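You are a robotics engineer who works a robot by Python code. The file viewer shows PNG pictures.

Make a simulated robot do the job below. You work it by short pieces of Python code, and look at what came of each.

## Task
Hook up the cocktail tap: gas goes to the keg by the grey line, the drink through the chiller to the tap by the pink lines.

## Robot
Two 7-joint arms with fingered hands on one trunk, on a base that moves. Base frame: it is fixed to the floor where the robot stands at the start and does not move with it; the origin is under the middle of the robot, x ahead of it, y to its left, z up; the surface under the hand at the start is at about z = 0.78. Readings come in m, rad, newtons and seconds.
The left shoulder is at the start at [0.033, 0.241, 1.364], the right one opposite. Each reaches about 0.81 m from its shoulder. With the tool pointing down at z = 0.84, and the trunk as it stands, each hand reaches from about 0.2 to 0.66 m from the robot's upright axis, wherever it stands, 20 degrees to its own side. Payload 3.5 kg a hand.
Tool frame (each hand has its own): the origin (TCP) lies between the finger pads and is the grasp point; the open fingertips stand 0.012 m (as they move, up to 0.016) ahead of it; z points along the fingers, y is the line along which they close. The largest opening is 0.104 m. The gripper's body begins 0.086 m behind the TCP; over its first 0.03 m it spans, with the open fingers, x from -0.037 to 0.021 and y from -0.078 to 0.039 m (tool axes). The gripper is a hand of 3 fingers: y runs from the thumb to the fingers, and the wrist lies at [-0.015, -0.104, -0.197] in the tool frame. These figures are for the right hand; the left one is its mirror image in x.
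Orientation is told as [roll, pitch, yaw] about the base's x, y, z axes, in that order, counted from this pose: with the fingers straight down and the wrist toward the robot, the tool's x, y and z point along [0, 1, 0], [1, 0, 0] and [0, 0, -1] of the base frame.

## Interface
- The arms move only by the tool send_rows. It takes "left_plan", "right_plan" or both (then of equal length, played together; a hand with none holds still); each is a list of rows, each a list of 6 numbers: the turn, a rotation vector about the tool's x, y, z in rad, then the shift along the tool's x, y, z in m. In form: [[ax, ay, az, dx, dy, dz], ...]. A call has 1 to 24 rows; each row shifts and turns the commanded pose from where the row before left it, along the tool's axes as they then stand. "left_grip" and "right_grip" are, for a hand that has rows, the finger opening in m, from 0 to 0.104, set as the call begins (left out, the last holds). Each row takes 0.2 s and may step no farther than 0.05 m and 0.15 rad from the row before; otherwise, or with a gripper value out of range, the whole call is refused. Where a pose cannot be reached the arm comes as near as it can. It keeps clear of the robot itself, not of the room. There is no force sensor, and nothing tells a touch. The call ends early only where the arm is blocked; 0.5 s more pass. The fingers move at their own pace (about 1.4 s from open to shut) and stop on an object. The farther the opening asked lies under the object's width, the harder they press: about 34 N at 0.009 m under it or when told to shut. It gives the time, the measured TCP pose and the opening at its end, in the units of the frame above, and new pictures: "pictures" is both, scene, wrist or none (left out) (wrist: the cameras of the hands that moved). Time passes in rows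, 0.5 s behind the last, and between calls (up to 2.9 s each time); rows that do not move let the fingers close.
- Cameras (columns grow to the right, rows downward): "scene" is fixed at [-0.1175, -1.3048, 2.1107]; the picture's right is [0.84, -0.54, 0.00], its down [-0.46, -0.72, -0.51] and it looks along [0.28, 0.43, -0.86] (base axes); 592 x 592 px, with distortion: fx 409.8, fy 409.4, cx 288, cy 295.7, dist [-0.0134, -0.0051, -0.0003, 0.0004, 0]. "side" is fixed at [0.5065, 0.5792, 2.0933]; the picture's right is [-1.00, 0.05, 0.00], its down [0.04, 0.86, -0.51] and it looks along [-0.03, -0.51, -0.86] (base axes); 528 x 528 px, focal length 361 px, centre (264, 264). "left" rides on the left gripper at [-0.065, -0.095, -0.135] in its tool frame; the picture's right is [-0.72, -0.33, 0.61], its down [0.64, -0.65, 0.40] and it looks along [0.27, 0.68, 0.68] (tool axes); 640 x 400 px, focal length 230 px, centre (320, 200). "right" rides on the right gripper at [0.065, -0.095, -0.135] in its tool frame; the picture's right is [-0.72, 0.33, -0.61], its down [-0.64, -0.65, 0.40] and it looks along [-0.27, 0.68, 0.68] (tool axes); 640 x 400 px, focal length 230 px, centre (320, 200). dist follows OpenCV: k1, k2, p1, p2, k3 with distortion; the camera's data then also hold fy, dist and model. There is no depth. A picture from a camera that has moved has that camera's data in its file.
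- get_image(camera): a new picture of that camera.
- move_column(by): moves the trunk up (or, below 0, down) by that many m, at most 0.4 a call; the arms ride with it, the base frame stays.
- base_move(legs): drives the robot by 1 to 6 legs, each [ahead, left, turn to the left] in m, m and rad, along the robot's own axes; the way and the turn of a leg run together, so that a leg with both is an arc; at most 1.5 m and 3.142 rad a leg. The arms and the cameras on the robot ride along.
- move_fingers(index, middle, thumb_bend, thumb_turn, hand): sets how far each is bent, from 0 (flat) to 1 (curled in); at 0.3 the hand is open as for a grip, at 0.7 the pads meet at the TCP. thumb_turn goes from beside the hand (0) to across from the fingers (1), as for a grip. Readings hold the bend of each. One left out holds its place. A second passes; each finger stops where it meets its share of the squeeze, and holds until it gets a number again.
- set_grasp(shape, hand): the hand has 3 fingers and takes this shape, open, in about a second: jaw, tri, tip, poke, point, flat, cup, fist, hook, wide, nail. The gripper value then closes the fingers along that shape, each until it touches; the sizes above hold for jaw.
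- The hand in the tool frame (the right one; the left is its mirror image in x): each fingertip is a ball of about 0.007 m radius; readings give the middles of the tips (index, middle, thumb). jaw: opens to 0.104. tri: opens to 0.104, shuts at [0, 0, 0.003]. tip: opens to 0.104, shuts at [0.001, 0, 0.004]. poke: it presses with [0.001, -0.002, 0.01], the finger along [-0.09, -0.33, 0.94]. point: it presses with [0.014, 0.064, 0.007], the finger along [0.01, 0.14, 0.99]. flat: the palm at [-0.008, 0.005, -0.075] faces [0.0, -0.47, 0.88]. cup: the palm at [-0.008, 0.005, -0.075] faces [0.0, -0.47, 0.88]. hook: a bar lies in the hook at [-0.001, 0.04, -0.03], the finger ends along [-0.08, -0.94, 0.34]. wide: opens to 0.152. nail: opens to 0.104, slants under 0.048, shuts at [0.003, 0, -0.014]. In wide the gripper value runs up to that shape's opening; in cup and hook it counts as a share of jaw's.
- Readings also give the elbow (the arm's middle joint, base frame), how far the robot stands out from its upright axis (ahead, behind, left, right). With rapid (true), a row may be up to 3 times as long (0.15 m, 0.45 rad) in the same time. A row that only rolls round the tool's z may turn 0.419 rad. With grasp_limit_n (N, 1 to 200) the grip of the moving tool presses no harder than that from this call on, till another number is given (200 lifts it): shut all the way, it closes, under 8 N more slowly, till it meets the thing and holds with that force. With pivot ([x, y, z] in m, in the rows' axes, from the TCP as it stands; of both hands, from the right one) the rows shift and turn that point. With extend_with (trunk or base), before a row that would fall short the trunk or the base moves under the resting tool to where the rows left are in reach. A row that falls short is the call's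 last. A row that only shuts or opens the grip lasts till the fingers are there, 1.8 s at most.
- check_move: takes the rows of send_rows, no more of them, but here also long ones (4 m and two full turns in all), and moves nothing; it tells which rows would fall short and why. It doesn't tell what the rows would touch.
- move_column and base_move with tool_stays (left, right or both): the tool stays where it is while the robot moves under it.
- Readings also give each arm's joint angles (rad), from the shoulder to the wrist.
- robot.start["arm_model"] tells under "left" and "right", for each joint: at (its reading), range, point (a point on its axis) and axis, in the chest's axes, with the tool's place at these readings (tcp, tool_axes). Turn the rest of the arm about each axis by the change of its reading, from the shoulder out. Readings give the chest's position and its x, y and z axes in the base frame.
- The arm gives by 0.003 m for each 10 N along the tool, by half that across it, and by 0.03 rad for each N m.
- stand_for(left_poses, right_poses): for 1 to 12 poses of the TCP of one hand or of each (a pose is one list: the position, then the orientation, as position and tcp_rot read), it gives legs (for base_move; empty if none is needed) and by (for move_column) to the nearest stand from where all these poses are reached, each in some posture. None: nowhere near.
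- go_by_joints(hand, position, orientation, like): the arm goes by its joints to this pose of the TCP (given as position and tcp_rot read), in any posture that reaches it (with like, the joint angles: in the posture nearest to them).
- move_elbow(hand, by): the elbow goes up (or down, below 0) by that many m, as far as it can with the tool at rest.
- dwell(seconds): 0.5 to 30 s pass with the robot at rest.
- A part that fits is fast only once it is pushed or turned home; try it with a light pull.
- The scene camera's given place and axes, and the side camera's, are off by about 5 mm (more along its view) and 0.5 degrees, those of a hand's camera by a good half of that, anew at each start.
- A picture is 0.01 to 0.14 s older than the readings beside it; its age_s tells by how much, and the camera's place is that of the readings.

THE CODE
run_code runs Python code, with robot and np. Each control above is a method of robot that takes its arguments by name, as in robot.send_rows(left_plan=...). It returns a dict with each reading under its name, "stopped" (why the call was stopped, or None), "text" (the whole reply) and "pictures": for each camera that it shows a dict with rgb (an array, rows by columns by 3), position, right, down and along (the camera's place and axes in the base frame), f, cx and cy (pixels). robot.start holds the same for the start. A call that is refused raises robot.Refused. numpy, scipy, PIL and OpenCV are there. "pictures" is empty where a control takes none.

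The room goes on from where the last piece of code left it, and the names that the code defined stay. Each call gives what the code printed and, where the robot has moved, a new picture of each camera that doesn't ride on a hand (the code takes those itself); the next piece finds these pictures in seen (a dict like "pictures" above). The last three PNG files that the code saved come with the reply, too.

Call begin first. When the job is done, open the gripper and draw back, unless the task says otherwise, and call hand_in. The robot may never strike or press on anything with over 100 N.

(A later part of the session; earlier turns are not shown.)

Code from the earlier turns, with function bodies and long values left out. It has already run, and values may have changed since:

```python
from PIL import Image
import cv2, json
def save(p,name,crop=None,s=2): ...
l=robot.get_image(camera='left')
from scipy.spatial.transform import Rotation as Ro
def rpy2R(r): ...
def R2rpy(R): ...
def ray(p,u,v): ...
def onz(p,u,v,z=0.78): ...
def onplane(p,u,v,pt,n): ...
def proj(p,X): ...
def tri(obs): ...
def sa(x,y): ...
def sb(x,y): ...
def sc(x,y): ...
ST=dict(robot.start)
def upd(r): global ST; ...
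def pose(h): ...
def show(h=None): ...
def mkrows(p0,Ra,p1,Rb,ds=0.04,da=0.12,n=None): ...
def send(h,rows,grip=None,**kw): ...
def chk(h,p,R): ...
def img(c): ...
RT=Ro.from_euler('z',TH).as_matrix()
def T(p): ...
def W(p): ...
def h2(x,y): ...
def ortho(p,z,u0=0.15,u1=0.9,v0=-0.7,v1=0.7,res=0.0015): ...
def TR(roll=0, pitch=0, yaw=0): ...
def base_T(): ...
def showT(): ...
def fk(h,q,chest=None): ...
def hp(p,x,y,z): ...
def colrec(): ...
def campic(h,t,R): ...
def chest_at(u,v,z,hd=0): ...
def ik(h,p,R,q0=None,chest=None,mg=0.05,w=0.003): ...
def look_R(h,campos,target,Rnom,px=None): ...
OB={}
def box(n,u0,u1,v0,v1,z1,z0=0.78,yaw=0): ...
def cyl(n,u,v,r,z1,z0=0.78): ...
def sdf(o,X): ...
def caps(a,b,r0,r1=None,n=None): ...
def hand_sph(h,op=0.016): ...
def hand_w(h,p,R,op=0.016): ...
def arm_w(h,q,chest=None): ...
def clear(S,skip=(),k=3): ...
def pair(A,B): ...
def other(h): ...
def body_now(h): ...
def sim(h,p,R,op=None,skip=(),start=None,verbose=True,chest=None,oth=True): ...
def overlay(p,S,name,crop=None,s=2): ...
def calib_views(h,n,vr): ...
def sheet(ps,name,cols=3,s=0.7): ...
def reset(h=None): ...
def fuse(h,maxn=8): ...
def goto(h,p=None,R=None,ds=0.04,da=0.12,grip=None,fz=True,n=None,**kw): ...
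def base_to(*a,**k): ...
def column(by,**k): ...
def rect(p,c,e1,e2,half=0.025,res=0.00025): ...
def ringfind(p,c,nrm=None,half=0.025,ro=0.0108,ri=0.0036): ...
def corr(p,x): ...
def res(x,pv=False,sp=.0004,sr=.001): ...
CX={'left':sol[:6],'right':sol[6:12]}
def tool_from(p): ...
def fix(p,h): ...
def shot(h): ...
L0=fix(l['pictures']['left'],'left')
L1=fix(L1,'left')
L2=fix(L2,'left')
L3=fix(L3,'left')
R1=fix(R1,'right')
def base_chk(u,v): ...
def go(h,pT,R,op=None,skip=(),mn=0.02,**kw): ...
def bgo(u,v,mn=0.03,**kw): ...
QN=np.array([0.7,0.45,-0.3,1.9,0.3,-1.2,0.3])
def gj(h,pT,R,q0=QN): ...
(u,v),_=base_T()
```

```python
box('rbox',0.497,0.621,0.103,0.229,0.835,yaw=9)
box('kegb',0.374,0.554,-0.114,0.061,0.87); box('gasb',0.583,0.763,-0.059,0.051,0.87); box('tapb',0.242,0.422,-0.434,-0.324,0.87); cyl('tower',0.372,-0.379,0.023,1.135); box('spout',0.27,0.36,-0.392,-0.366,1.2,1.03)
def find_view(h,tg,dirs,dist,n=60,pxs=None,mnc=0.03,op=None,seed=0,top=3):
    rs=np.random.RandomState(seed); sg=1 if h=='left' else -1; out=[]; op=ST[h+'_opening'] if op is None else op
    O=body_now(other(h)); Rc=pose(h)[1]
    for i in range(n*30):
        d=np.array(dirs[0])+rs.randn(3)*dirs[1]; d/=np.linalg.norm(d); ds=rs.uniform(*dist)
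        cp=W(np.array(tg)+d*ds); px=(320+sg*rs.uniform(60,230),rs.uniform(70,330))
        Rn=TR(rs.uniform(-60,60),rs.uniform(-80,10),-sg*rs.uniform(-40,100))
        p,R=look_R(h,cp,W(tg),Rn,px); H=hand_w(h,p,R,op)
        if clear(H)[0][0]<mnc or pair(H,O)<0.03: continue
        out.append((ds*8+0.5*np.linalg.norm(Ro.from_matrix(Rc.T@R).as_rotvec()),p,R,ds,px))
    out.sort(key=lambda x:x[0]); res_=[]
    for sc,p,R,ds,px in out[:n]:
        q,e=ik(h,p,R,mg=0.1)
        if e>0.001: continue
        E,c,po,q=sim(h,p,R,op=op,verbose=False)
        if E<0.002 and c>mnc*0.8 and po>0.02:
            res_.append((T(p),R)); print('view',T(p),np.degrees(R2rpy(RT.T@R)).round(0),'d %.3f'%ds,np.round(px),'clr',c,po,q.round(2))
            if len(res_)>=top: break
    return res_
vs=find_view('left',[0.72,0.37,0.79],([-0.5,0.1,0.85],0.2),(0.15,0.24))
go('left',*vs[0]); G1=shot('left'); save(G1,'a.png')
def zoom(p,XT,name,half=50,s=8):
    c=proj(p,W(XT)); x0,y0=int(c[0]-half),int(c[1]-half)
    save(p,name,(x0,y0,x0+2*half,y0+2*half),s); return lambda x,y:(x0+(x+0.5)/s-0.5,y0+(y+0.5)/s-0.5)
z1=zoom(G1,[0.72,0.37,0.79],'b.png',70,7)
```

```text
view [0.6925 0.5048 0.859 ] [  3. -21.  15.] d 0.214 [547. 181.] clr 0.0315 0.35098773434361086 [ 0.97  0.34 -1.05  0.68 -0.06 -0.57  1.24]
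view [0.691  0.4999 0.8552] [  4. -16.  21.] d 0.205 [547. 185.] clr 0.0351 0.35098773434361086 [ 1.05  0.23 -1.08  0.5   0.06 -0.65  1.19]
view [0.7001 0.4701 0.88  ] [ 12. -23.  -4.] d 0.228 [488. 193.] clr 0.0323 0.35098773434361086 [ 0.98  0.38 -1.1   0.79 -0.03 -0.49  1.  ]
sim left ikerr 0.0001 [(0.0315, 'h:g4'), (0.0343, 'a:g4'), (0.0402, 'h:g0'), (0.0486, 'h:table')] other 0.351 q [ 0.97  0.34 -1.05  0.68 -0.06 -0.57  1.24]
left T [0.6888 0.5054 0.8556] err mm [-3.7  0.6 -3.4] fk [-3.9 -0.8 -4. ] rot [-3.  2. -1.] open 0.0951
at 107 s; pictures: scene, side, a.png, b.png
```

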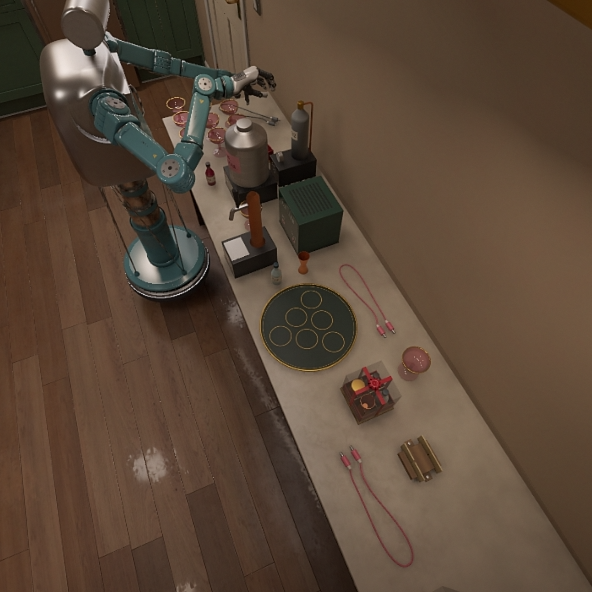

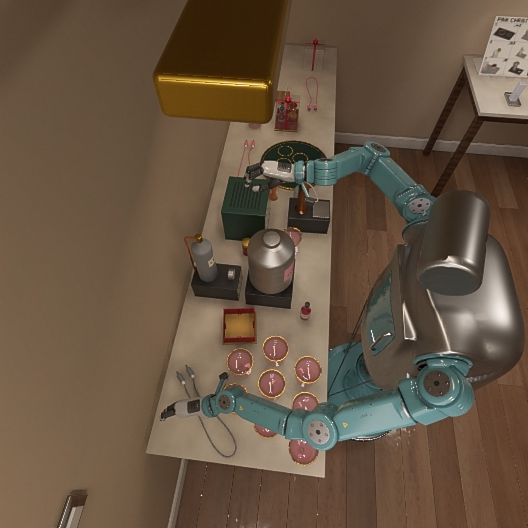

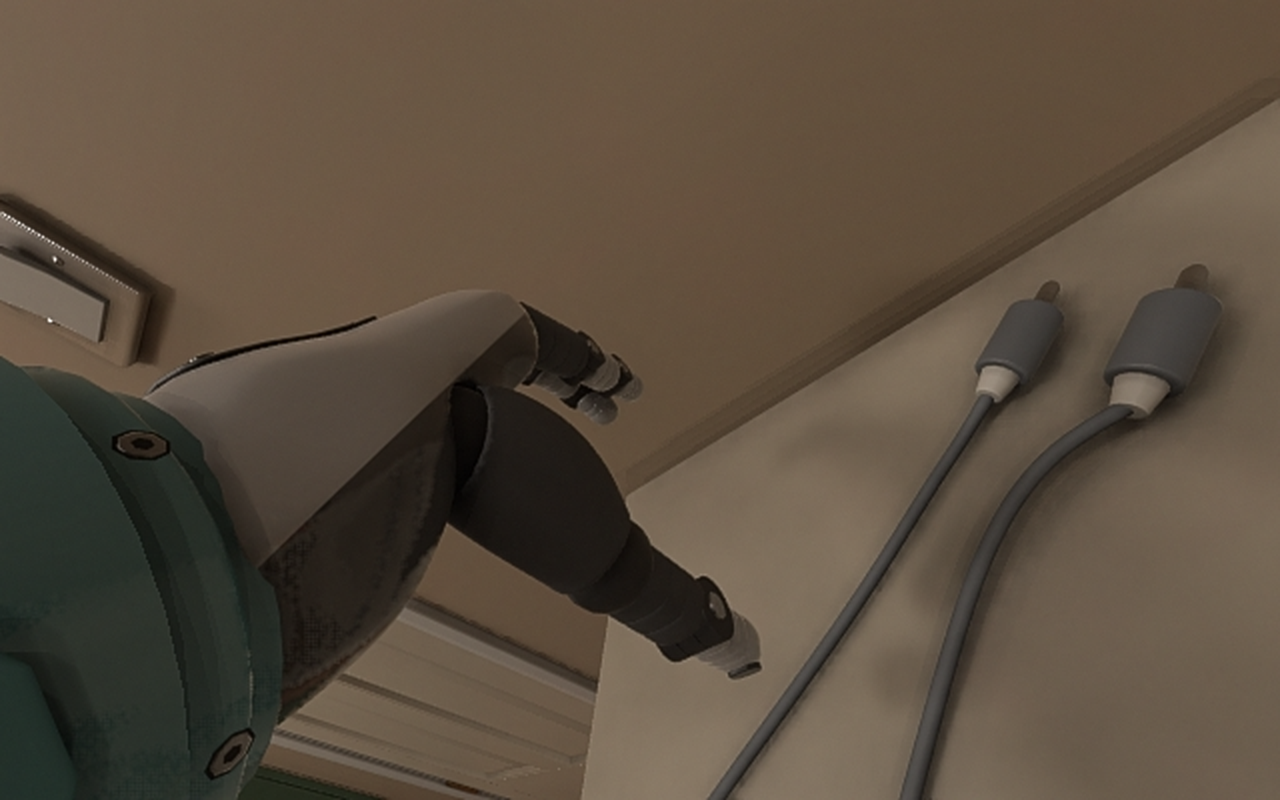

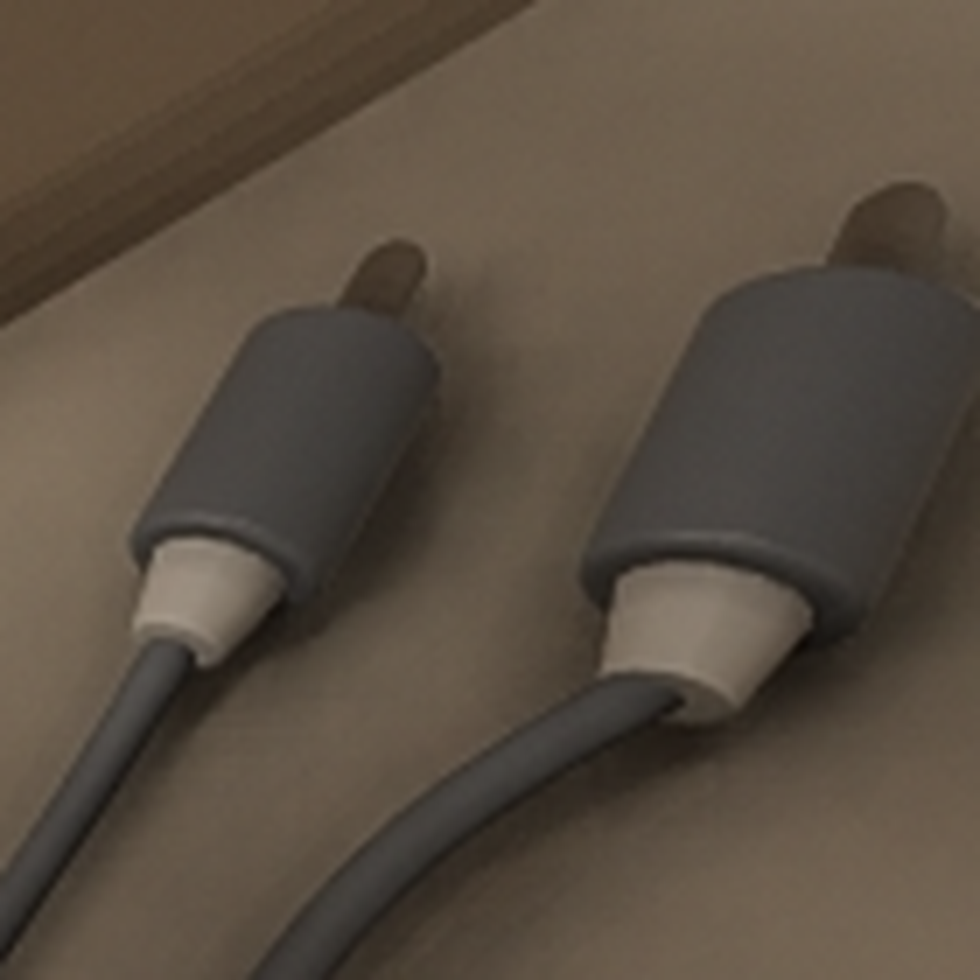

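```python
def grid(im,res,step=0.01):
    im=np.ascontiguousarray(im); n=im.shape[0]//2; k=int(round(step/res))
    for i in range(-(n//k),n//k+1):
        for j in range(-(n//k),n//k+1):
            cv2.circle(im,(n+i*k,n+j*k),2 if (i==0 or j==0) else 1,(0,255,255),-1)
    return im
def topview(p,cT,half=0.06,res=0.000125,gain=1.8):
    im=rect(p,W(cT),W([0,-1,0]),W([-1,0,0]),half,res); im=np.clip(im*gain,0,255).astype(np.uint8)
    n=im.shape[0]//2
    return grid(im,res),(lambda x,y:np.array([cT[0]-(y-n)*res,cT[1]-(x-n)*res,cT[2]]))
im,f=topview(G1,[0.725,0.365,0.788]); Image.fromarray(im).save('a.png')
showT()
go('left',[0.66,0.42,1.0],TR(0,-20,-30)); G2=shot('left'); save(G2,'b.png')
```

```text
left T [0.6888 0.5054 0.8556] rpy [  2.5 -20.7  14.8] open 0.0951 q [0.949, 0.349, -1.011, 0.71, -0.077, -0.579, 1.225] elb [0.2699 0.5184 1.1063]
right T [ 0.5348 -0.1014  1.279 ] rpy [  0.1 -45.   -0. ] open 0.0162 q [1.108, 1.171, -0.7, 2.232, 0.468, -1.101, 1.018] elb [ 0.1546 -0.3134  1.2319]
base (array([-0.0096,  0.2015]), -0.0069999999999999785) chest [0.0134 0.1999 1.2831] t 107.1
sim left ikerr 0.0002 [(0.0418, 'h:g4'), (0.0593, 'a:g4'), (0.0598, 'h:g0'), (0.0667, 'h:wall')] other 0.351 q [ 1.25  0.72 -1.33  1.2   1.41 -0.45 -0.12]
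left T [0.662  0.4188 1.0009] err mm [ 2.  -1.2  0.9] fk [ 1.6 -1.   1.7] rot [5. 1. 6.] open 0.0951
at 109 s; pictures: scene, side, a.png, b.png
```

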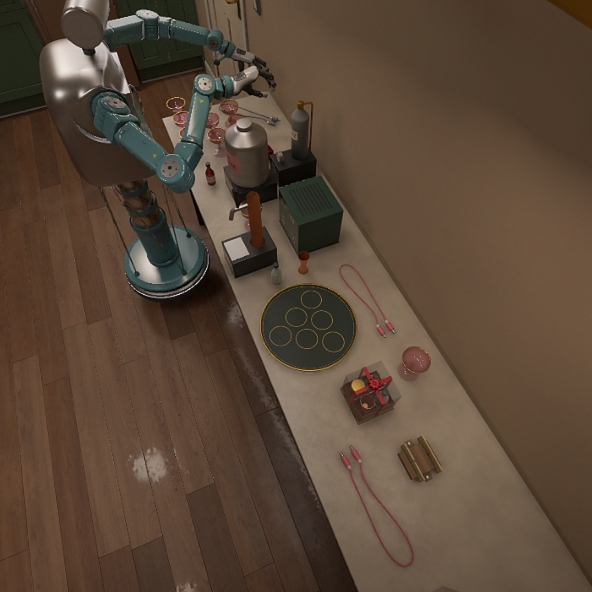

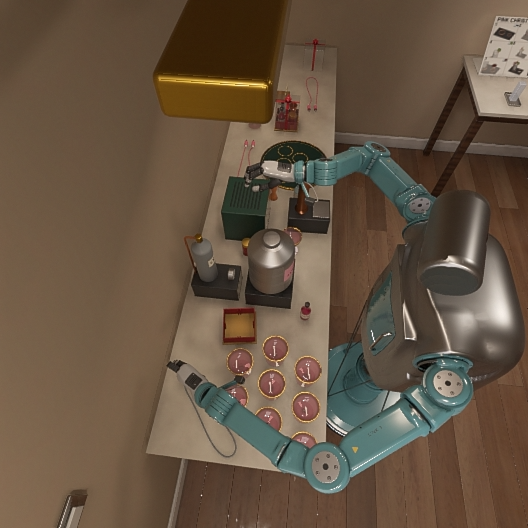

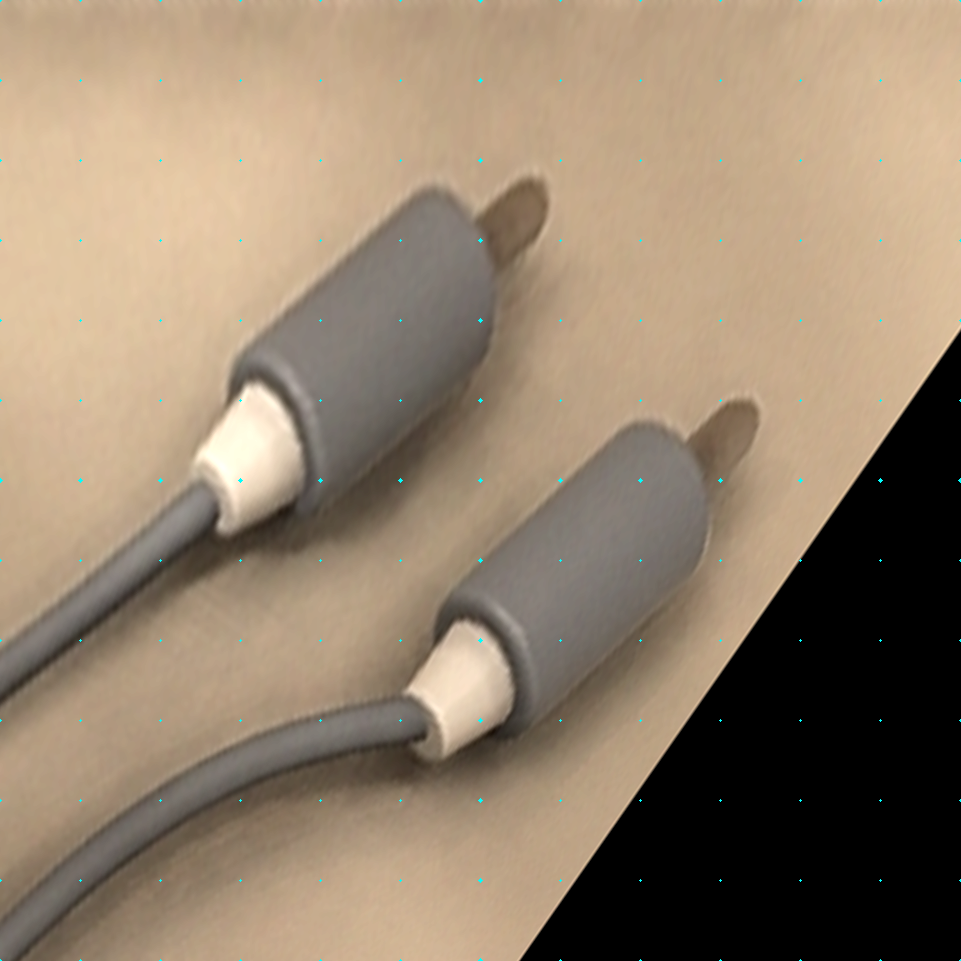

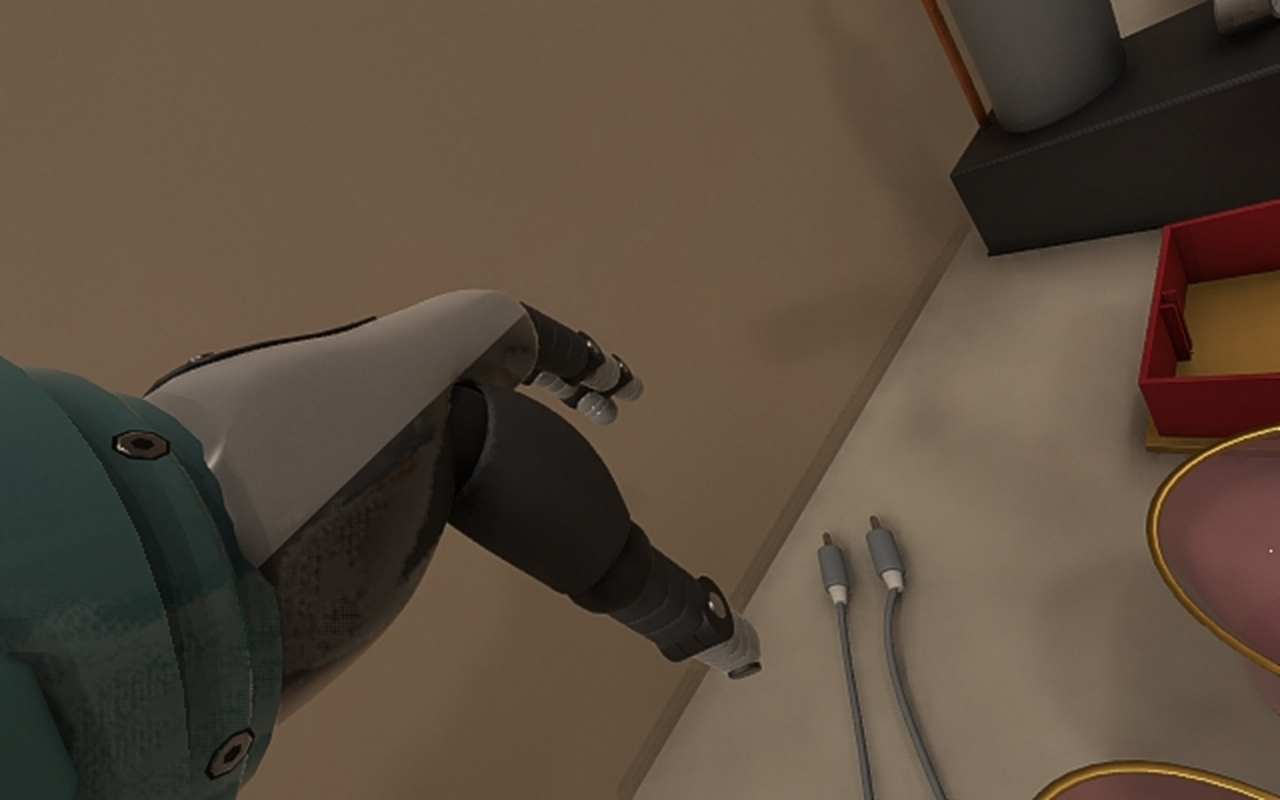

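```python
def draw(p,lines,name,crop=None,s=2,gain=1.5):
    im=cv2.resize(np.clip(p['rgb']*gain,0,255).astype(np.uint8),None,fx=s,fy=s,interpolation=cv2.INTER_CUBIC)
    for ln in lines:
        X=np.array([W(x) for x in ln])
        if ((X-p['position'])@p['along']).min()<0.02: continue
        pts=np.array([(proj(p,x)+0.5)*s-0.5 for x in X])
        cv2.polylines(im,[np.round(pts*16).astype(np.int32)],False,(0,255,0),1,cv2.LINE_AA,4)
    if crop: im=im[max(0,int(crop[1]*s)):int(crop[3]*s),max(0,int(crop[0]*s)):int(crop[2]*s)]
    if name: Image.fromarray(im).save(name)
    return im
def circ(u,v,z,r): a=np.linspace(0,2*np.pi,40); return np.stack([u+r*np.cos(a),v+r*np.sin(a),np.full_like(a,z)],1)
def boxl(c,hs,yaw,z0=0.779,z1=0.869):
    Rz=Ro.from_euler('z',np.radians(yaw)).as_matrix()[:2,:2]
    cs=[np.array(c)+Rz@(np.array(hs)*s) for s in[(-1,1),(1,1),(1,-1),(-1,-1),(-1,1)]]
    return [[[*x,z] for x in cs] for z in(z0,z1)]+[[[*x,z0],[*x,z1]] for x in cs[:4]]
def sil(p,a,b):
    o,d1=ray(p,*a); _,d2=ray(p,*b); return T(o),T(d1),T(d2)
# silhouette tangents of the vertical cylinder
rows_=[];rhs=[]
for p,a,b in [(L2,(640,212),(712,130)),(L3,(835,140),(930,100)),(G2,(968,50),(1115,20)),(L0,(893,130),(988,90))]:
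    o,d1,d2=sil(p,h2(*a),h2(*b))
    for d,sg in((d1,1),(d2,-1)):
        n=np.array([-d[1],d[0]]);n/=np.linalg.norm(n); rows_.append([n[0],n[1],sg]);rhs.append(n@o[:2])
x,*_=np.linalg.lstsq(np.array(rows_),np.array(rhs),rcond=None); print(x,np.array(rows_)@x-rhs)
ln=[circ(x[0],x[1],z,abs(x[2])) for z in(0.869,1.0,1.06)]+boxl([0.673,-0.004],[0.09,0.055],0)+boxl([0.464,-0.0265],[0.09,0.0875],0)+[[[0.80,-0.3,0.779],[0.80,0.6,0.779]]]
draw(L2,ln,'a.png',(240,0,640,300),3); draw(L3,ln,'b.png',(340,0,640,300),3)
print(T(tri([(L2,*h2(522,75)),(L3,*h2(755,25))])[0]),hp(G2,975,215,.779),hp(G2,745,610,.779),hp(G1,1000,265,.779))
```

```text
[ 0.7022 -0.0033  0.0347] [ 0.0044  0.0003  0.001  -0.0008 -0.0024 -0.0005 -0.0032  0.0008]
[ 0.7925 -0.05    1.1029] [ 0.8023 -0.0168  0.779 ] [0.7964 0.443  0.779 ] [0.8001 0.3617 0.779 ]
at 109 s; pictures: a.png, b.png
```

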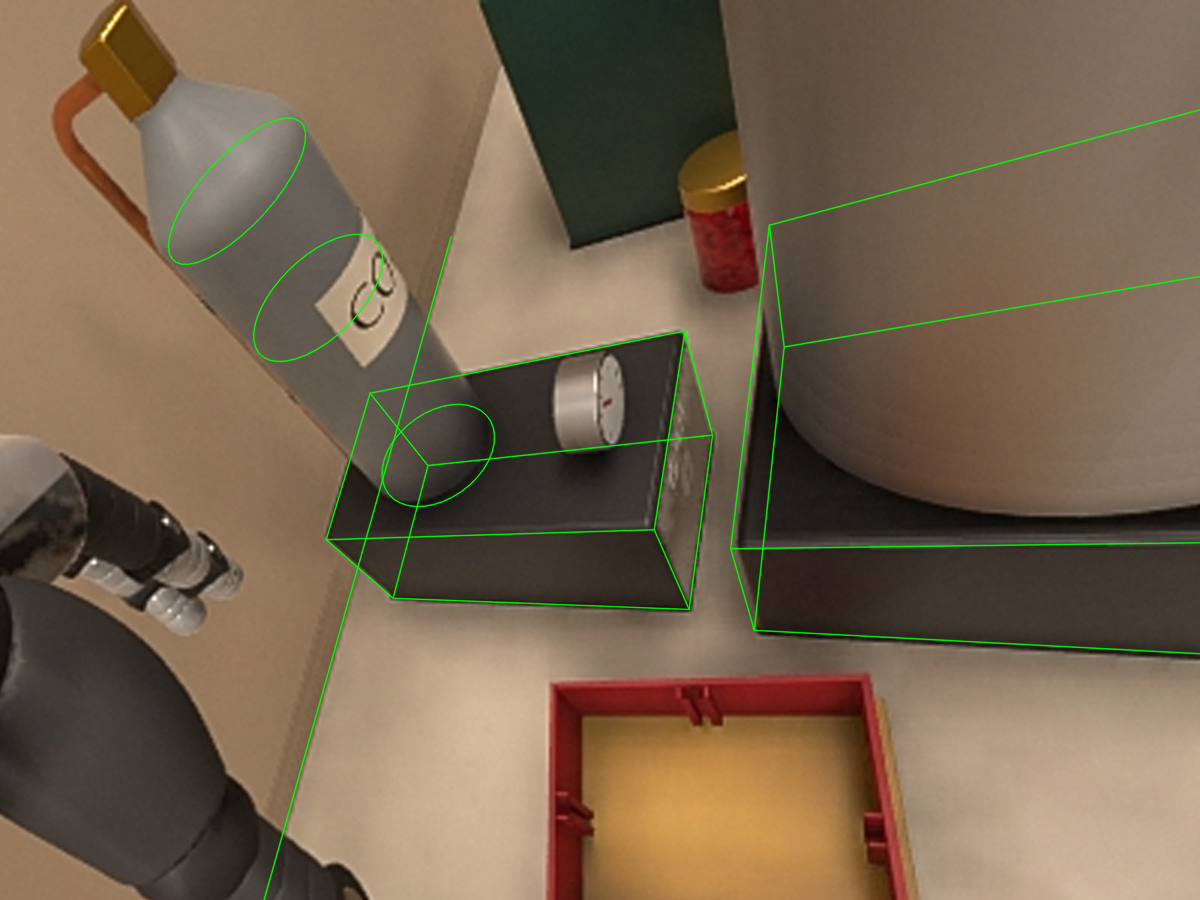

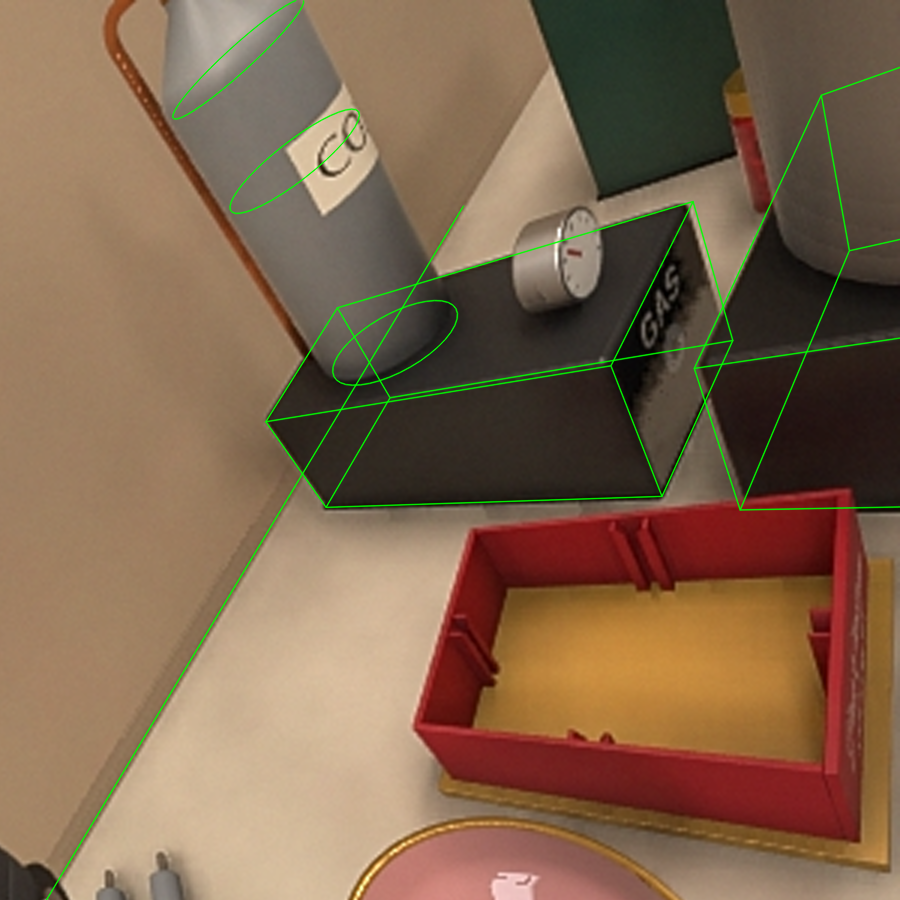

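```python
def set_gas(c,a):
    n=np.array([-np.cos(np.radians(a)),np.sin(np.radians(a))]); c=np.array(c)
    OB['gasb']=('b',np.array([*c,0.8245]),np.array([0.09,0.055,0.0455]),-np.radians(a))
    g=c-0.028*n; cyl('gas',g[0],g[1],0.037,1.14); g=c+0.06*n; cyl('gauge',g[0],g[1],0.022,0.917); g=c-0.08*n; cyl('pipe',g[0],g[1],0.006,1.13)
    return np.array([*(c+0.09*n),0.829]),np.array([*(-n),0])
def grip_R(h,axT,tilt,roll,flip=False):
    # plug axis axT (to the tip). tilt: hand leans back; roll>0: wrist goes down to its own side
    a=np.array(axT,float); a/=np.linalg.norm(a); z=np.array([0,0,-1.]); z=z-a*(z@a); z/=np.linalg.norm(z)
    t=np.radians(tilt); sg=(1 if h=='left' else -1)*(-1 if flip else 1)
    zz=z*np.cos(t)+a*np.sin(t); xx=sg*(a*np.cos(t)-z*np.sin(t)); yy=np.cross(zz,xx)
    R=np.stack([xx,yy,zz],1)
    y0=yy.copy(); s=np.sign(np.cross(a,z)@y0)
    return RT@Ro.from_rotvec(a*s*np.radians(roll)).as_matrix()@R
def tcp_for(front,ax,R,dg=0.0205): # front: plug body's front centre (table); returns TCP (table)
    return np.array(front)-dg*np.array(ax)-T(R@[0,0,0.0035])
def plug_sph(front,ax):
    f=np.array(front);ax=np.array(ax)
    s=np.vstack([caps(f-ax*0.0095,f-ax*0.023,0.0095),caps(f-ax*0.03,f-ax*0.045,0.006,0.005)]); s[:,:3]=s[:,:3]@RT.T; return s
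for c,a in [((0.70,0.0),15),((0.698,0.01),20),((0.695,0.01),25),((0.695,0.0),27),((0.695,-0.01),35),((0.69,-0.01),40)]:
    port,ax=set_gas(c,a)
    cs=np.array(boxl(c,[0.09,0.055],-a)[0])[:4]; cs[:,2]=0.82
    print(c,a,'port',port,'umax %.3f'%cs[:,0].max(),'box gap %.3f'%min(sdf(OB['rbox'],cs).min(),sdf(OB['gasb'],np.array([[0.63,0.117,0.82]]))[0]),'plug',clear(plug_sph(port-ax*0.018,ax),skip=('gasb',),k=2))
    for tilt in(15,25):
      for roll in(0,15,25):
        R=grip_R('left',ax,tilt,roll); w=[]
        for d,op in((0.018,0.019),(0,0.019),(0,0.032)):
            w+=clear(hand_w('left',W(tcp_for(port-ax*d,ax,R)),R,op),skip=('gasb',))
        print('    ',tilt,roll,sorted(w)[0],[x for x in sorted(w) if x[1]!=sorted(w)[0][1]][:1])
set_gas((0.673,-0.004),0)
```

```text
(0.7, 0.0) 15 port [0.6131 0.0233 0.829 ] umax 0.801 box gap 0.036 plug [(-0.0068, 'kegb'), (0.0227, 'keg')]
     15 0 (-0.0171, 'kegb') [(-0.0121, 'keg')]
     15 15 (-0.0121, 'kegb') [(-0.0002, 'keg')]
     15 25 (-0.0104, 'kegb') [(0.0046, 'keg')]
     25 0 (-0.0222, 'kegb') [(-0.0207, 'keg')]
     25 15 (-0.0165, 'kegb') [(-0.0066, 'keg')]
     25 25 (-0.014, 'kegb') [(-0.0004, 'keg')]
(0.698, 0.01) 20 port [0.6134 0.0408 0.829 ] umax 0.801 box gap 0.021 plug [(-0.0037, 'kegb'), (0.026, 'gauge')]
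     15 0 (-0.0186, 'kegb') [(0.0014, 'keg')]
     15 15 (-0.0128, 'kegb') [(0.0038, 'rbox')]
     15 25 (-0.0105, 'kegb') [(-0.0024, 'rbox')]
     25 0 (-0.0233, 'kegb') [(-0.0038, 'keg')]
     25 15 (-0.0171, 'kegb') [(0.0014, 'rbox')]
     25 25 (-0.014, 'kegb') [(-0.0049, 'rbox')]
(0.695, 0.01) 25 port [0.6134 0.048  0.829 ] umax 0.800 box gap 0.017 plug [(0.0081, 'kegb'), (0.0218, 'rbox')]
     15 0 (-0.0196, 'kegb') [(0.0058, 'rbox')]
     15 15 (-0.0133, 'kegb') [(-0.0034, 'rbox')]
     15 25 (-0.0105, 'kegb') [(-0.0084, 'rbox')]
     25 0 (-0.0233, 'kegb') [(0.0038, 'rbox')]
     25 15 (-0.0176, 'kegb') [(-0.0054, 'rbox')]
     25 25 (-0.014, 'kegb') [(-0.01, 'rbox')]
(0.695, 0.0) 27 port [0.6148 0.0409 0.829 ] umax 0.800 box gap 0.026 plug [(0.0047, 'kegb'), (0.026, 'gauge')]
     15 0 (-0.019, 'kegb') [(0.0064, 'keg')]
     15 15 (-0.0121, 'kegb') [(0.0025, 'rbox')]
     15 25 (-0.0091, 'kegb') [(-0.0033, 'rbox')]
     25 0 (-0.0233, 'kegb') [(0.0039, 'keg')]
     25 15 (-0.0163, 'kegb') [(-0.0002, 'rbox')]
     25 25 (-0.0136, 'kegb') [(-0.0057, 'rbox')]
(0.695, -0.01) 35 port [0.6213 0.0416 0.829 ] umax 0.800 box gap 0.035 plug [(0.0179, 'kegb'), (0.0208, 'rbox')]
     15 0 (-0.0135, 'kegb') [(0.0093, 'rbox')]
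     15 15 (-0.0078, 'kegb') [(0.0017, 'rbox')]
     15 25 (-0.0039, 'rbox') [(-0.0017, 'kegb')]
     25 0 (-0.0177, 'kegb') [(0.0068, 'rbox')]
     25 15 (-0.0126, 'kegb') [(-0.001, 'rbox')]
     25 25 (-0.0079, 'kegb') [(-0.0069, 'rbox')]
(0.69, -0.01) 40 port [0.6211 0.0479 0.829 ] umax 0.794 box gap 0.035 plug [(0.0109, 'rbox'), (0.026, 'gauge')]
     15 0 (-0.0135, 'kegb') [(0.0046, 'rbox')]
     15 15 (-0.0071, 'kegb') [(-0.0039, 'rbox')]
     15 25 (-0.0084, 'rbox') [(0.0006, 'kegb')]
     25 0 (-0.0148, 'kegb') [(0.0024, 'rbox')]
     25 15 (-0.0082, 'kegb') [(-0.0065, 'rbox')]
     25 25 (-0.01, 'rbox') [(-0.0019, 'kegb')]
at 109 s; pictures: none, as the robot has not moved
```

```python
OB0=dict(OB)
def shift(n,d):
    o=list(OB0[n]); o[1]=o[1]+np.array([*d,0]); OB[n]=tuple(o)
def evalopt(c,a,db,dk):
    shift('rbox',db)
    for n in('kegb','keg','kegn'): shift(n,dk)
    port,ax=set_gas(c,a)
    cs=np.array(boxl(c,[0.09,0.055],-a)[0])[:4]; cs[:,2]=0.82
    print(c,a,db,dk,'disp %.3f'%np.hypot(c[0]-0.673,c[1]+0.004),'port',port,'umax %.3f'%cs[:,0].max(),'box gap %.3f'%min(sdf(OB['rbox'],cs).min(),sdf(OB['gasb'],np.array([[0.63+db[0],0.117+db[1],0.82]]))[0]),'plug',clear(plug_sph(port-ax*0.018,ax),skip=('gasb',),k=1))
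    for tilt in(15,):
      for roll in(0,15,25,35):
        R=grip_R('left',ax,tilt,roll); w=[]
        for d,op in((0.018,0.019),(0,0.019),(0,0.03)):
            w+=clear(hand_w('left',W(tcp_for(port-ax*d,ax,R)),R,op),skip=('gasb',))
        print('    ',tilt,roll,sorted(w)[0],[x for x in sorted(w) if x[1]!=sorted(w)[0][1]][:1])
evalopt((0.695,0.028),26,(-0.005,0.04),(0,0))
evalopt((0.695,0.028),26,(-0.005,0.06),(0,0))
evalopt((0.695,0.04),30,(-0.005,0.06),(0,0))
evalopt((0.693,0.02),40,(-0.005,0.06),(0,0))
evalopt((0.699,0.01),15,(0,0),(-0.035,-0.0))
evalopt((0.695,0.01),24,(0,0),(-0.035,-0.0))
evalopt((0.695,0.02),24,(0,0.03),(-0.025,-0.0))
OB.update(OB0)
```

```text
(0.695, 0.028) 26 (-0.005, 0.04) (0, 0) disp 0.039 port [0.6141 0.0675 0.829 ] umax 0.800 box gap 0.039 plug [(0.0242, 'kegb')]
     15 0 (-0.0157, 'kegb') [(0.0143, 'gauge')]
     15 15 (-0.007, 'kegb') [(0.0138, 'gauge')]
     15 25 (-0.0006, 'kegb') [(0.0061, 'g0')]
     15 35 (-0.0033, 'rbox') [(0.0, 'g0')]
(0.695, 0.028) 26 (-0.005, 0.06) (0, 0) disp 0.039 port [0.6141 0.0675 0.829 ] umax 0.800 box gap 0.058 plug [(0.0242, 'kegb')]
     15 0 (-0.0157, 'kegb') [(0.0143, 'gauge')]
     15 15 (-0.007, 'kegb') [(0.0138, 'gauge')]
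     15 25 (-0.0006, 'kegb') [(0.0061, 'g0')]
     15 35 (0.0, 'g0') [(0.0044, 'kegb')]
(0.695, 0.04) 30 (-0.005, 0.06) (0, 0) disp 0.049 port [0.6171 0.085  0.829 ] umax 0.800 box gap 0.045 plug [(0.026, 'gauge')]
     15 0 (-0.001, 'kegb') [(0.0143, 'gauge')]
     15 15 (0.0083, 'g0') [(0.0086, 'kegb')]
     15 25 (-0.0039, 'g0') [(0.0081, 'rbox')]
     15 35 (-0.0063, 'g0') [(-0.0028, 'rbox')]
(0.693, 0.02) 40 (-0.005, 0.06) (0, 0) disp 0.031 port [0.6241 0.0779 0.829 ] umax 0.797 box gap 0.064 plug [(0.026, 'gauge')]
     15 0 (0.0044, 'kegb') [(0.0143, 'gauge')]
     15 15 (0.0138, 'gauge') [(0.0141, 'kegb')]
     15 25 (0.0122, 'rbox') [(0.0133, 'gauge')]
     15 35 (0.0022, 'rbox') [(0.0127, 'gauge')]
(0.699, 0.01) 15 (0, 0) (-0.035, -0.0) disp 0.030 port [0.6121 0.0333 0.829 ] umax 0.800 box gap 0.026 plug [(0.026, 'gauge')]
     15 0 (0.0134, 'kegb') [(0.0143, 'gauge')]
     15 15 (0.0114, 'rbox') [(0.0138, 'gauge')]
     15 25 (0.0041, 'rbox') [(0.0133, 'gauge')]
     15 35 (-0.0041, 'rbox') [(0.0127, 'gauge')]
(0.695, 0.01) 24 (0, 0) (-0.035, -0.0) disp 0.026 port [0.6128 0.0466 0.829 ] umax 0.800 box gap 0.017 plug [(0.024, 'rbox')]
     15 0 (0.0068, 'rbox') [(0.0119, 'kegb')]
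     15 15 (-0.0021, 'rbox') [(0.0138, 'gauge')]
     15 25 (-0.0077, 'rbox') [(0.0133, 'gauge')]
     15 35 (-0.0122, 'rbox') [(0.0127, 'gauge')]
(0.695, 0.02) 24 (0, 0.03) (-0.025, -0.0) disp 0.033 port [0.6128 0.0566 0.829 ] umax 0.800 box gap 0.037 plug [(0.026, 'gauge')]
     15 0 (0.0021, 'kegb') [(0.0143, 'gauge')]
     15 15 (0.0085, 'kegb') [(0.0138, 'gauge')]
     15 25 (0.0066, 'rbox') [(0.0122, 'kegb')]
     15 35 (-0.0033, 'rbox') [(0.009, 'g0')]
at 109 s; pictures: none, as the robot has not moved
```

```python
set_gas((0.673,-0.004),0); OB0=dict(OB)
REF=dict(scene=seen['scene'],side=seen['side'])
go('left',[0.56,0.36,1.12],TR(0,-20,-40))
bgo(-0.45,0.2); bgo(-0.45,0.0); (u,v),_=base_T()
qp=np.array([-0.35,0.3,0.0,0.9,0.0,-0.3,0.0]); pp,Rp,pts,_=fk('right',qp); print(T(pp)-[u,v,0],np.degrees(R2rpy(RT.T@Rp)),pts@RT-[u,v,0])
gj('right',[u+0.5,v-0.36,0.95],TR(0,-20,0))
gj('right',T(pp),Rp,qp)
r=upd(robot.set_grasp(shape='wide',hand='left')); print(r['left_fingertips'],r['left_opening']); showT(); print(ST['stands out'])
```

```text
sim left ikerr 0.0001 [(0.0995, 'h:g4'), (0.1101, 'h:wall'), (0.1255, 'h:g0'), (0.1997, 'a:g4')] other 0.351 q [ 1.55  0.94 -1.49  1.78  1.3  -0.61  0.26]
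left T [0.5582 0.3606 1.1215] err mm [-1.8  0.6  1.5] fk [-1.6  1.9  1.8] rot [-4. -2. -1.] open 0.0951
base path (0.0711, 'spout')
base (array([-0.455 ,  0.1971]), -0.005999999999999978) None
base path (0.1846, 'spout')
base (array([-0.4493, -0.    ]), -0.00799999999999998) None
[ 0.0589 -0.4348  0.5363] [-17.5489  26.768   -1.3755] [[ 0.0419 -0.1756  1.2824]
 [ 0.0413 -0.2426  1.2824]
 [ 0.0055 -0.269   1.2036]
 [-0.0517 -0.3309  1.0079]
 [-0.0351 -0.354   0.9187]
 [ 0.0535 -0.3896  0.7553]
 [ 0.0639 -0.4031  0.703 ]]
gj right [ 0.06  0.61  0.01  1.97  0.42 -0.91  0.26] 0.0001
joint path (0.1384, 'spout')
None
gj right [-0.35  0.3  -0.    0.9  -0.   -0.3  -0.  ] 0.0000
joint path (0.1743, 'tapb')
None
[[-0.0064, 0.0811, -0.014], [0.0102, 0.0817, -0.0124], [-0.0011, -0.0828, -0.0138]] 0.1515
left T [0.1195 0.158  1.1211] rpy [ -0.1 -20.2 -40. ] open 0.1515 q [1.56, 0.953, -1.501, 1.787, 1.312, -0.6, 0.255] elb [-0.206   0.4632  1.2676]
right T [-0.389  -0.4347  0.5354] rpy [-17.5  26.9  -1.5] open 0.0162 q [-0.344, 0.314, -0.031, 0.892, -0.007, -0.298, 0.044] elb [-0.4966 -0.3362  1.0093]
base (array([-0.4493, -0.0001]), -0.00799999999999998) chest [-0.426  -0.002   1.2841] t 122.6
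[0.646, 0.24, 0.536, 0.454]
at 123 s; pictures: scene, side
```

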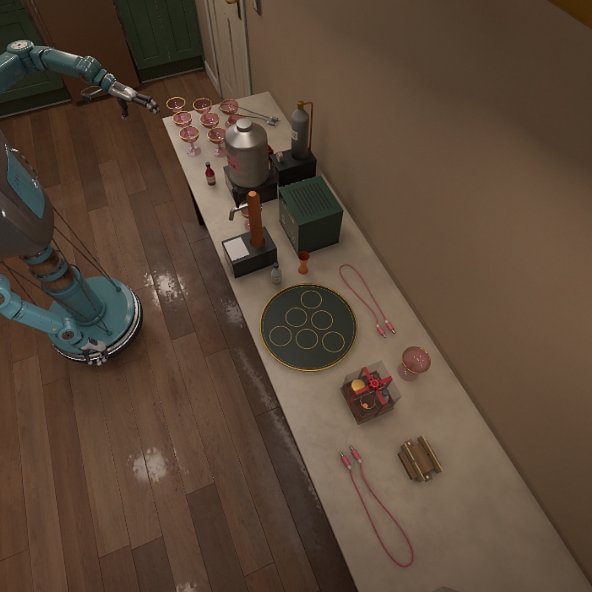

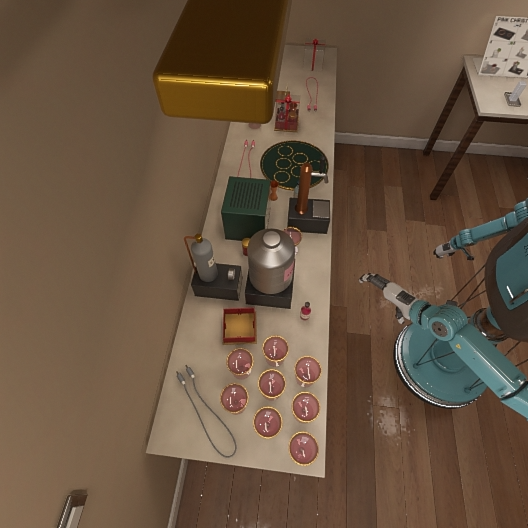

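```python
for g in(0.11,0.138):
    r=send('left',[[0]*6]*4,g); print(g,r['left_fingertips'],r['left_opening'],r['left_bend'])
column(-0.06,tool_stays='left'); (u,v),_=base_T()
go('left',[u+0.58,v+0.24,1.2],TR(0,-10,-60))
bgo(-0.015,0.0); showT()
Rg=grip_R('left',[1,0,0],15,0); print(np.degrees(R2rpy(RT.T@Rg)))
s1=sim('left',W([0.63,0.12,1.1]),Rg)
s2=sim('left',W([0.625,-0.004,1.0]),Rg,start=(W([0.63,0.12,1.1]),Rg,s1[3]))
s3=sim('left',W([0.625,-0.004,0.85]),Rg,start=(W([0.625,-0.004,1.0]),Rg,s2[3]))
print(clear(hand_w('left',W([0.625,-0.004,0.85]),Rg,0.138),k=5))
```

```text
0.11 [[-0.0058, 0.0614, 0.0014], [0.0109, 0.0615, 0.0031], [0.0, -0.0628, 0.0003]] 0.1073 [0.28, 0.29, 0.34, 0.97]
0.138 [[-0.0062, 0.0765, -0.0082], [0.0113, 0.0763, -0.0062], [-0.0001, -0.078, -0.0096]] 0.14 [0.2, 0.21, 0.0, 1.0]
chest [-0.4119 -0.0033  1.224 ] None
sim left ikerr 0.0001 [(0.2501, 'h:keg'), (0.2711, 'h:kegn'), (0.2869, 'h:g2'), (0.3781, 'a:g2')] other 0.351 q [ 1.82  0.83 -1.24  1.23  1.98 -1.32 -0.59]
left T [0.1316 0.2377 1.1986] err mm [ 0.9 -2.2 -1.4] fk [ 1.1 -2.3 -2.7] rot [-2. -1.  0.] open 0.1399
base path (0.1344, 'table')
base (array([-0.0259, -0.0036]), -0.022999999999999993) None
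left T [0.5626 0.2287 1.1977] rpy [  0.1  -9.9 -60.5] open 0.1399 q [1.827, 0.836, -1.271, 1.239, 1.991, -1.3, -0.593] elb [0.2646 0.438  1.2627]
right T [ 0.0325 -0.4377  0.4773] rpy [-17.5  26.8  -2.3] open 0.0162 q [-0.335, 0.293, 0.016, 0.897, 0.007, -0.276, -0.012] elb [-0.0699 -0.3332  0.9497]
base (array([-0.0259, -0.0036]), -0.022999999999999993) chest [ 0.0162 -0.0042  1.2251] t 131.9
[ 15.   0. -90.]
sim left ikerr 0.0000 [(0.0315, 'h:gas'), (0.0848, 'h:keg'), (0.1057, 'h:kegn'), (0.1602, 'a:wall')] other 0.351 q [ 1.72  0.37 -1.33  0.79  1.91 -1.3  -1.24]
sim left ikerr 0.0000 [(0.0175, 'h:gas'), (0.0346, 'h:keg'), (0.0427, 'a:gas'), (0.061, 'h:kegn')] other 0.351 q [ 1.57  0.11 -1.39  0.7   1.83 -1.05 -1.18]
sim left ikerr 0.0069 [(0.0013, 'h:gauge'), (0.0036, 'h:gasb'), (0.0197, 'a:keg'), (0.0277, 'h:gas')] other 0.342 q [ 1.34 -0.12 -1.33  0.2   1.89 -0.92 -1.62]
[(0.0013, 'gauge'), (0.0032, 'gasb'), (0.0277, 'gas'), (0.028, 'keg'), (0.0335, 'rbox')]
at 132 s; pictures: scene, side
```

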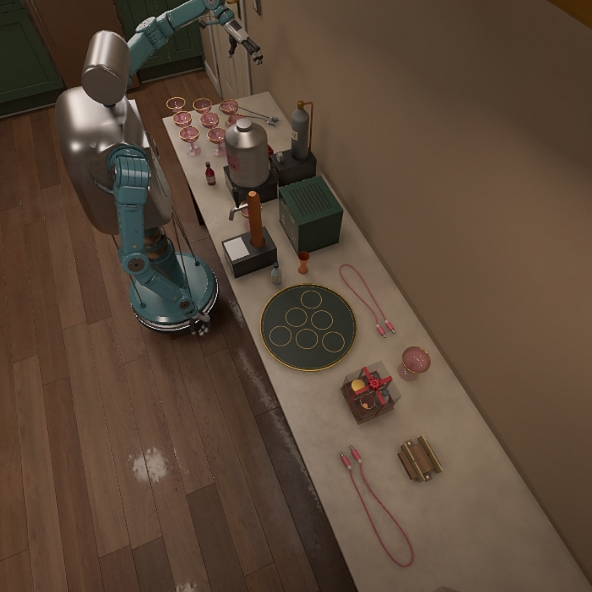

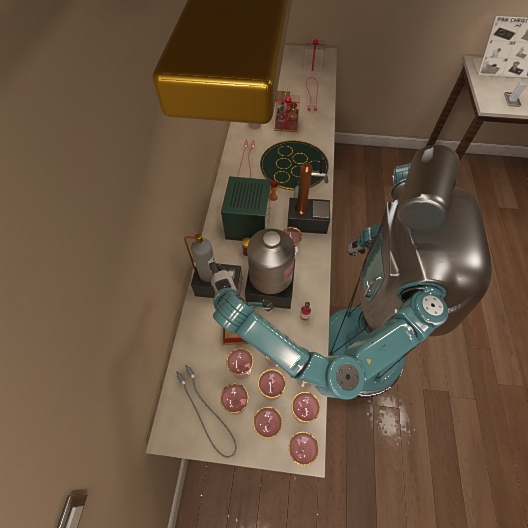

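```python
def chest_lines(secs):
    cp=np.array(ST['chest position']);C=np.array(ST['chest axes']).T; out=[]
    for z,xf,xb,hw in secs:
        a=np.linspace(0,2*np.pi,60); e=0.5
        x=np.sign(np.cos(a))*np.abs(np.cos(a))**e; y=np.sign(np.sin(a))*np.abs(np.sin(a))**e
        Pn=np.stack([(xf+xb)/2+x*(xf-xb)/2,y*hw,np.full_like(a,z)],1)
        out.append([T(cp+C@p) for p in Pn])
    return out
SECS=[(0.05,0.13,-0.13,0.18),(-0.15,0.16,-0.13,0.18),(-0.3,0.14,-0.12,0.16),(-0.42,0.11,-0.1,0.13)]
draw(seen['scene'],chest_lines(SECS),'a.png',(30,20,290,350),3.5)
draw(seen['side'],chest_lines(SECS),'b.png',(280,130,528,420),3.5)
Rr=shot('right'); save(Rr,'c.png',None,1.5)
```

```text
at 132 s; pictures: a.png, b.png, c.png
```

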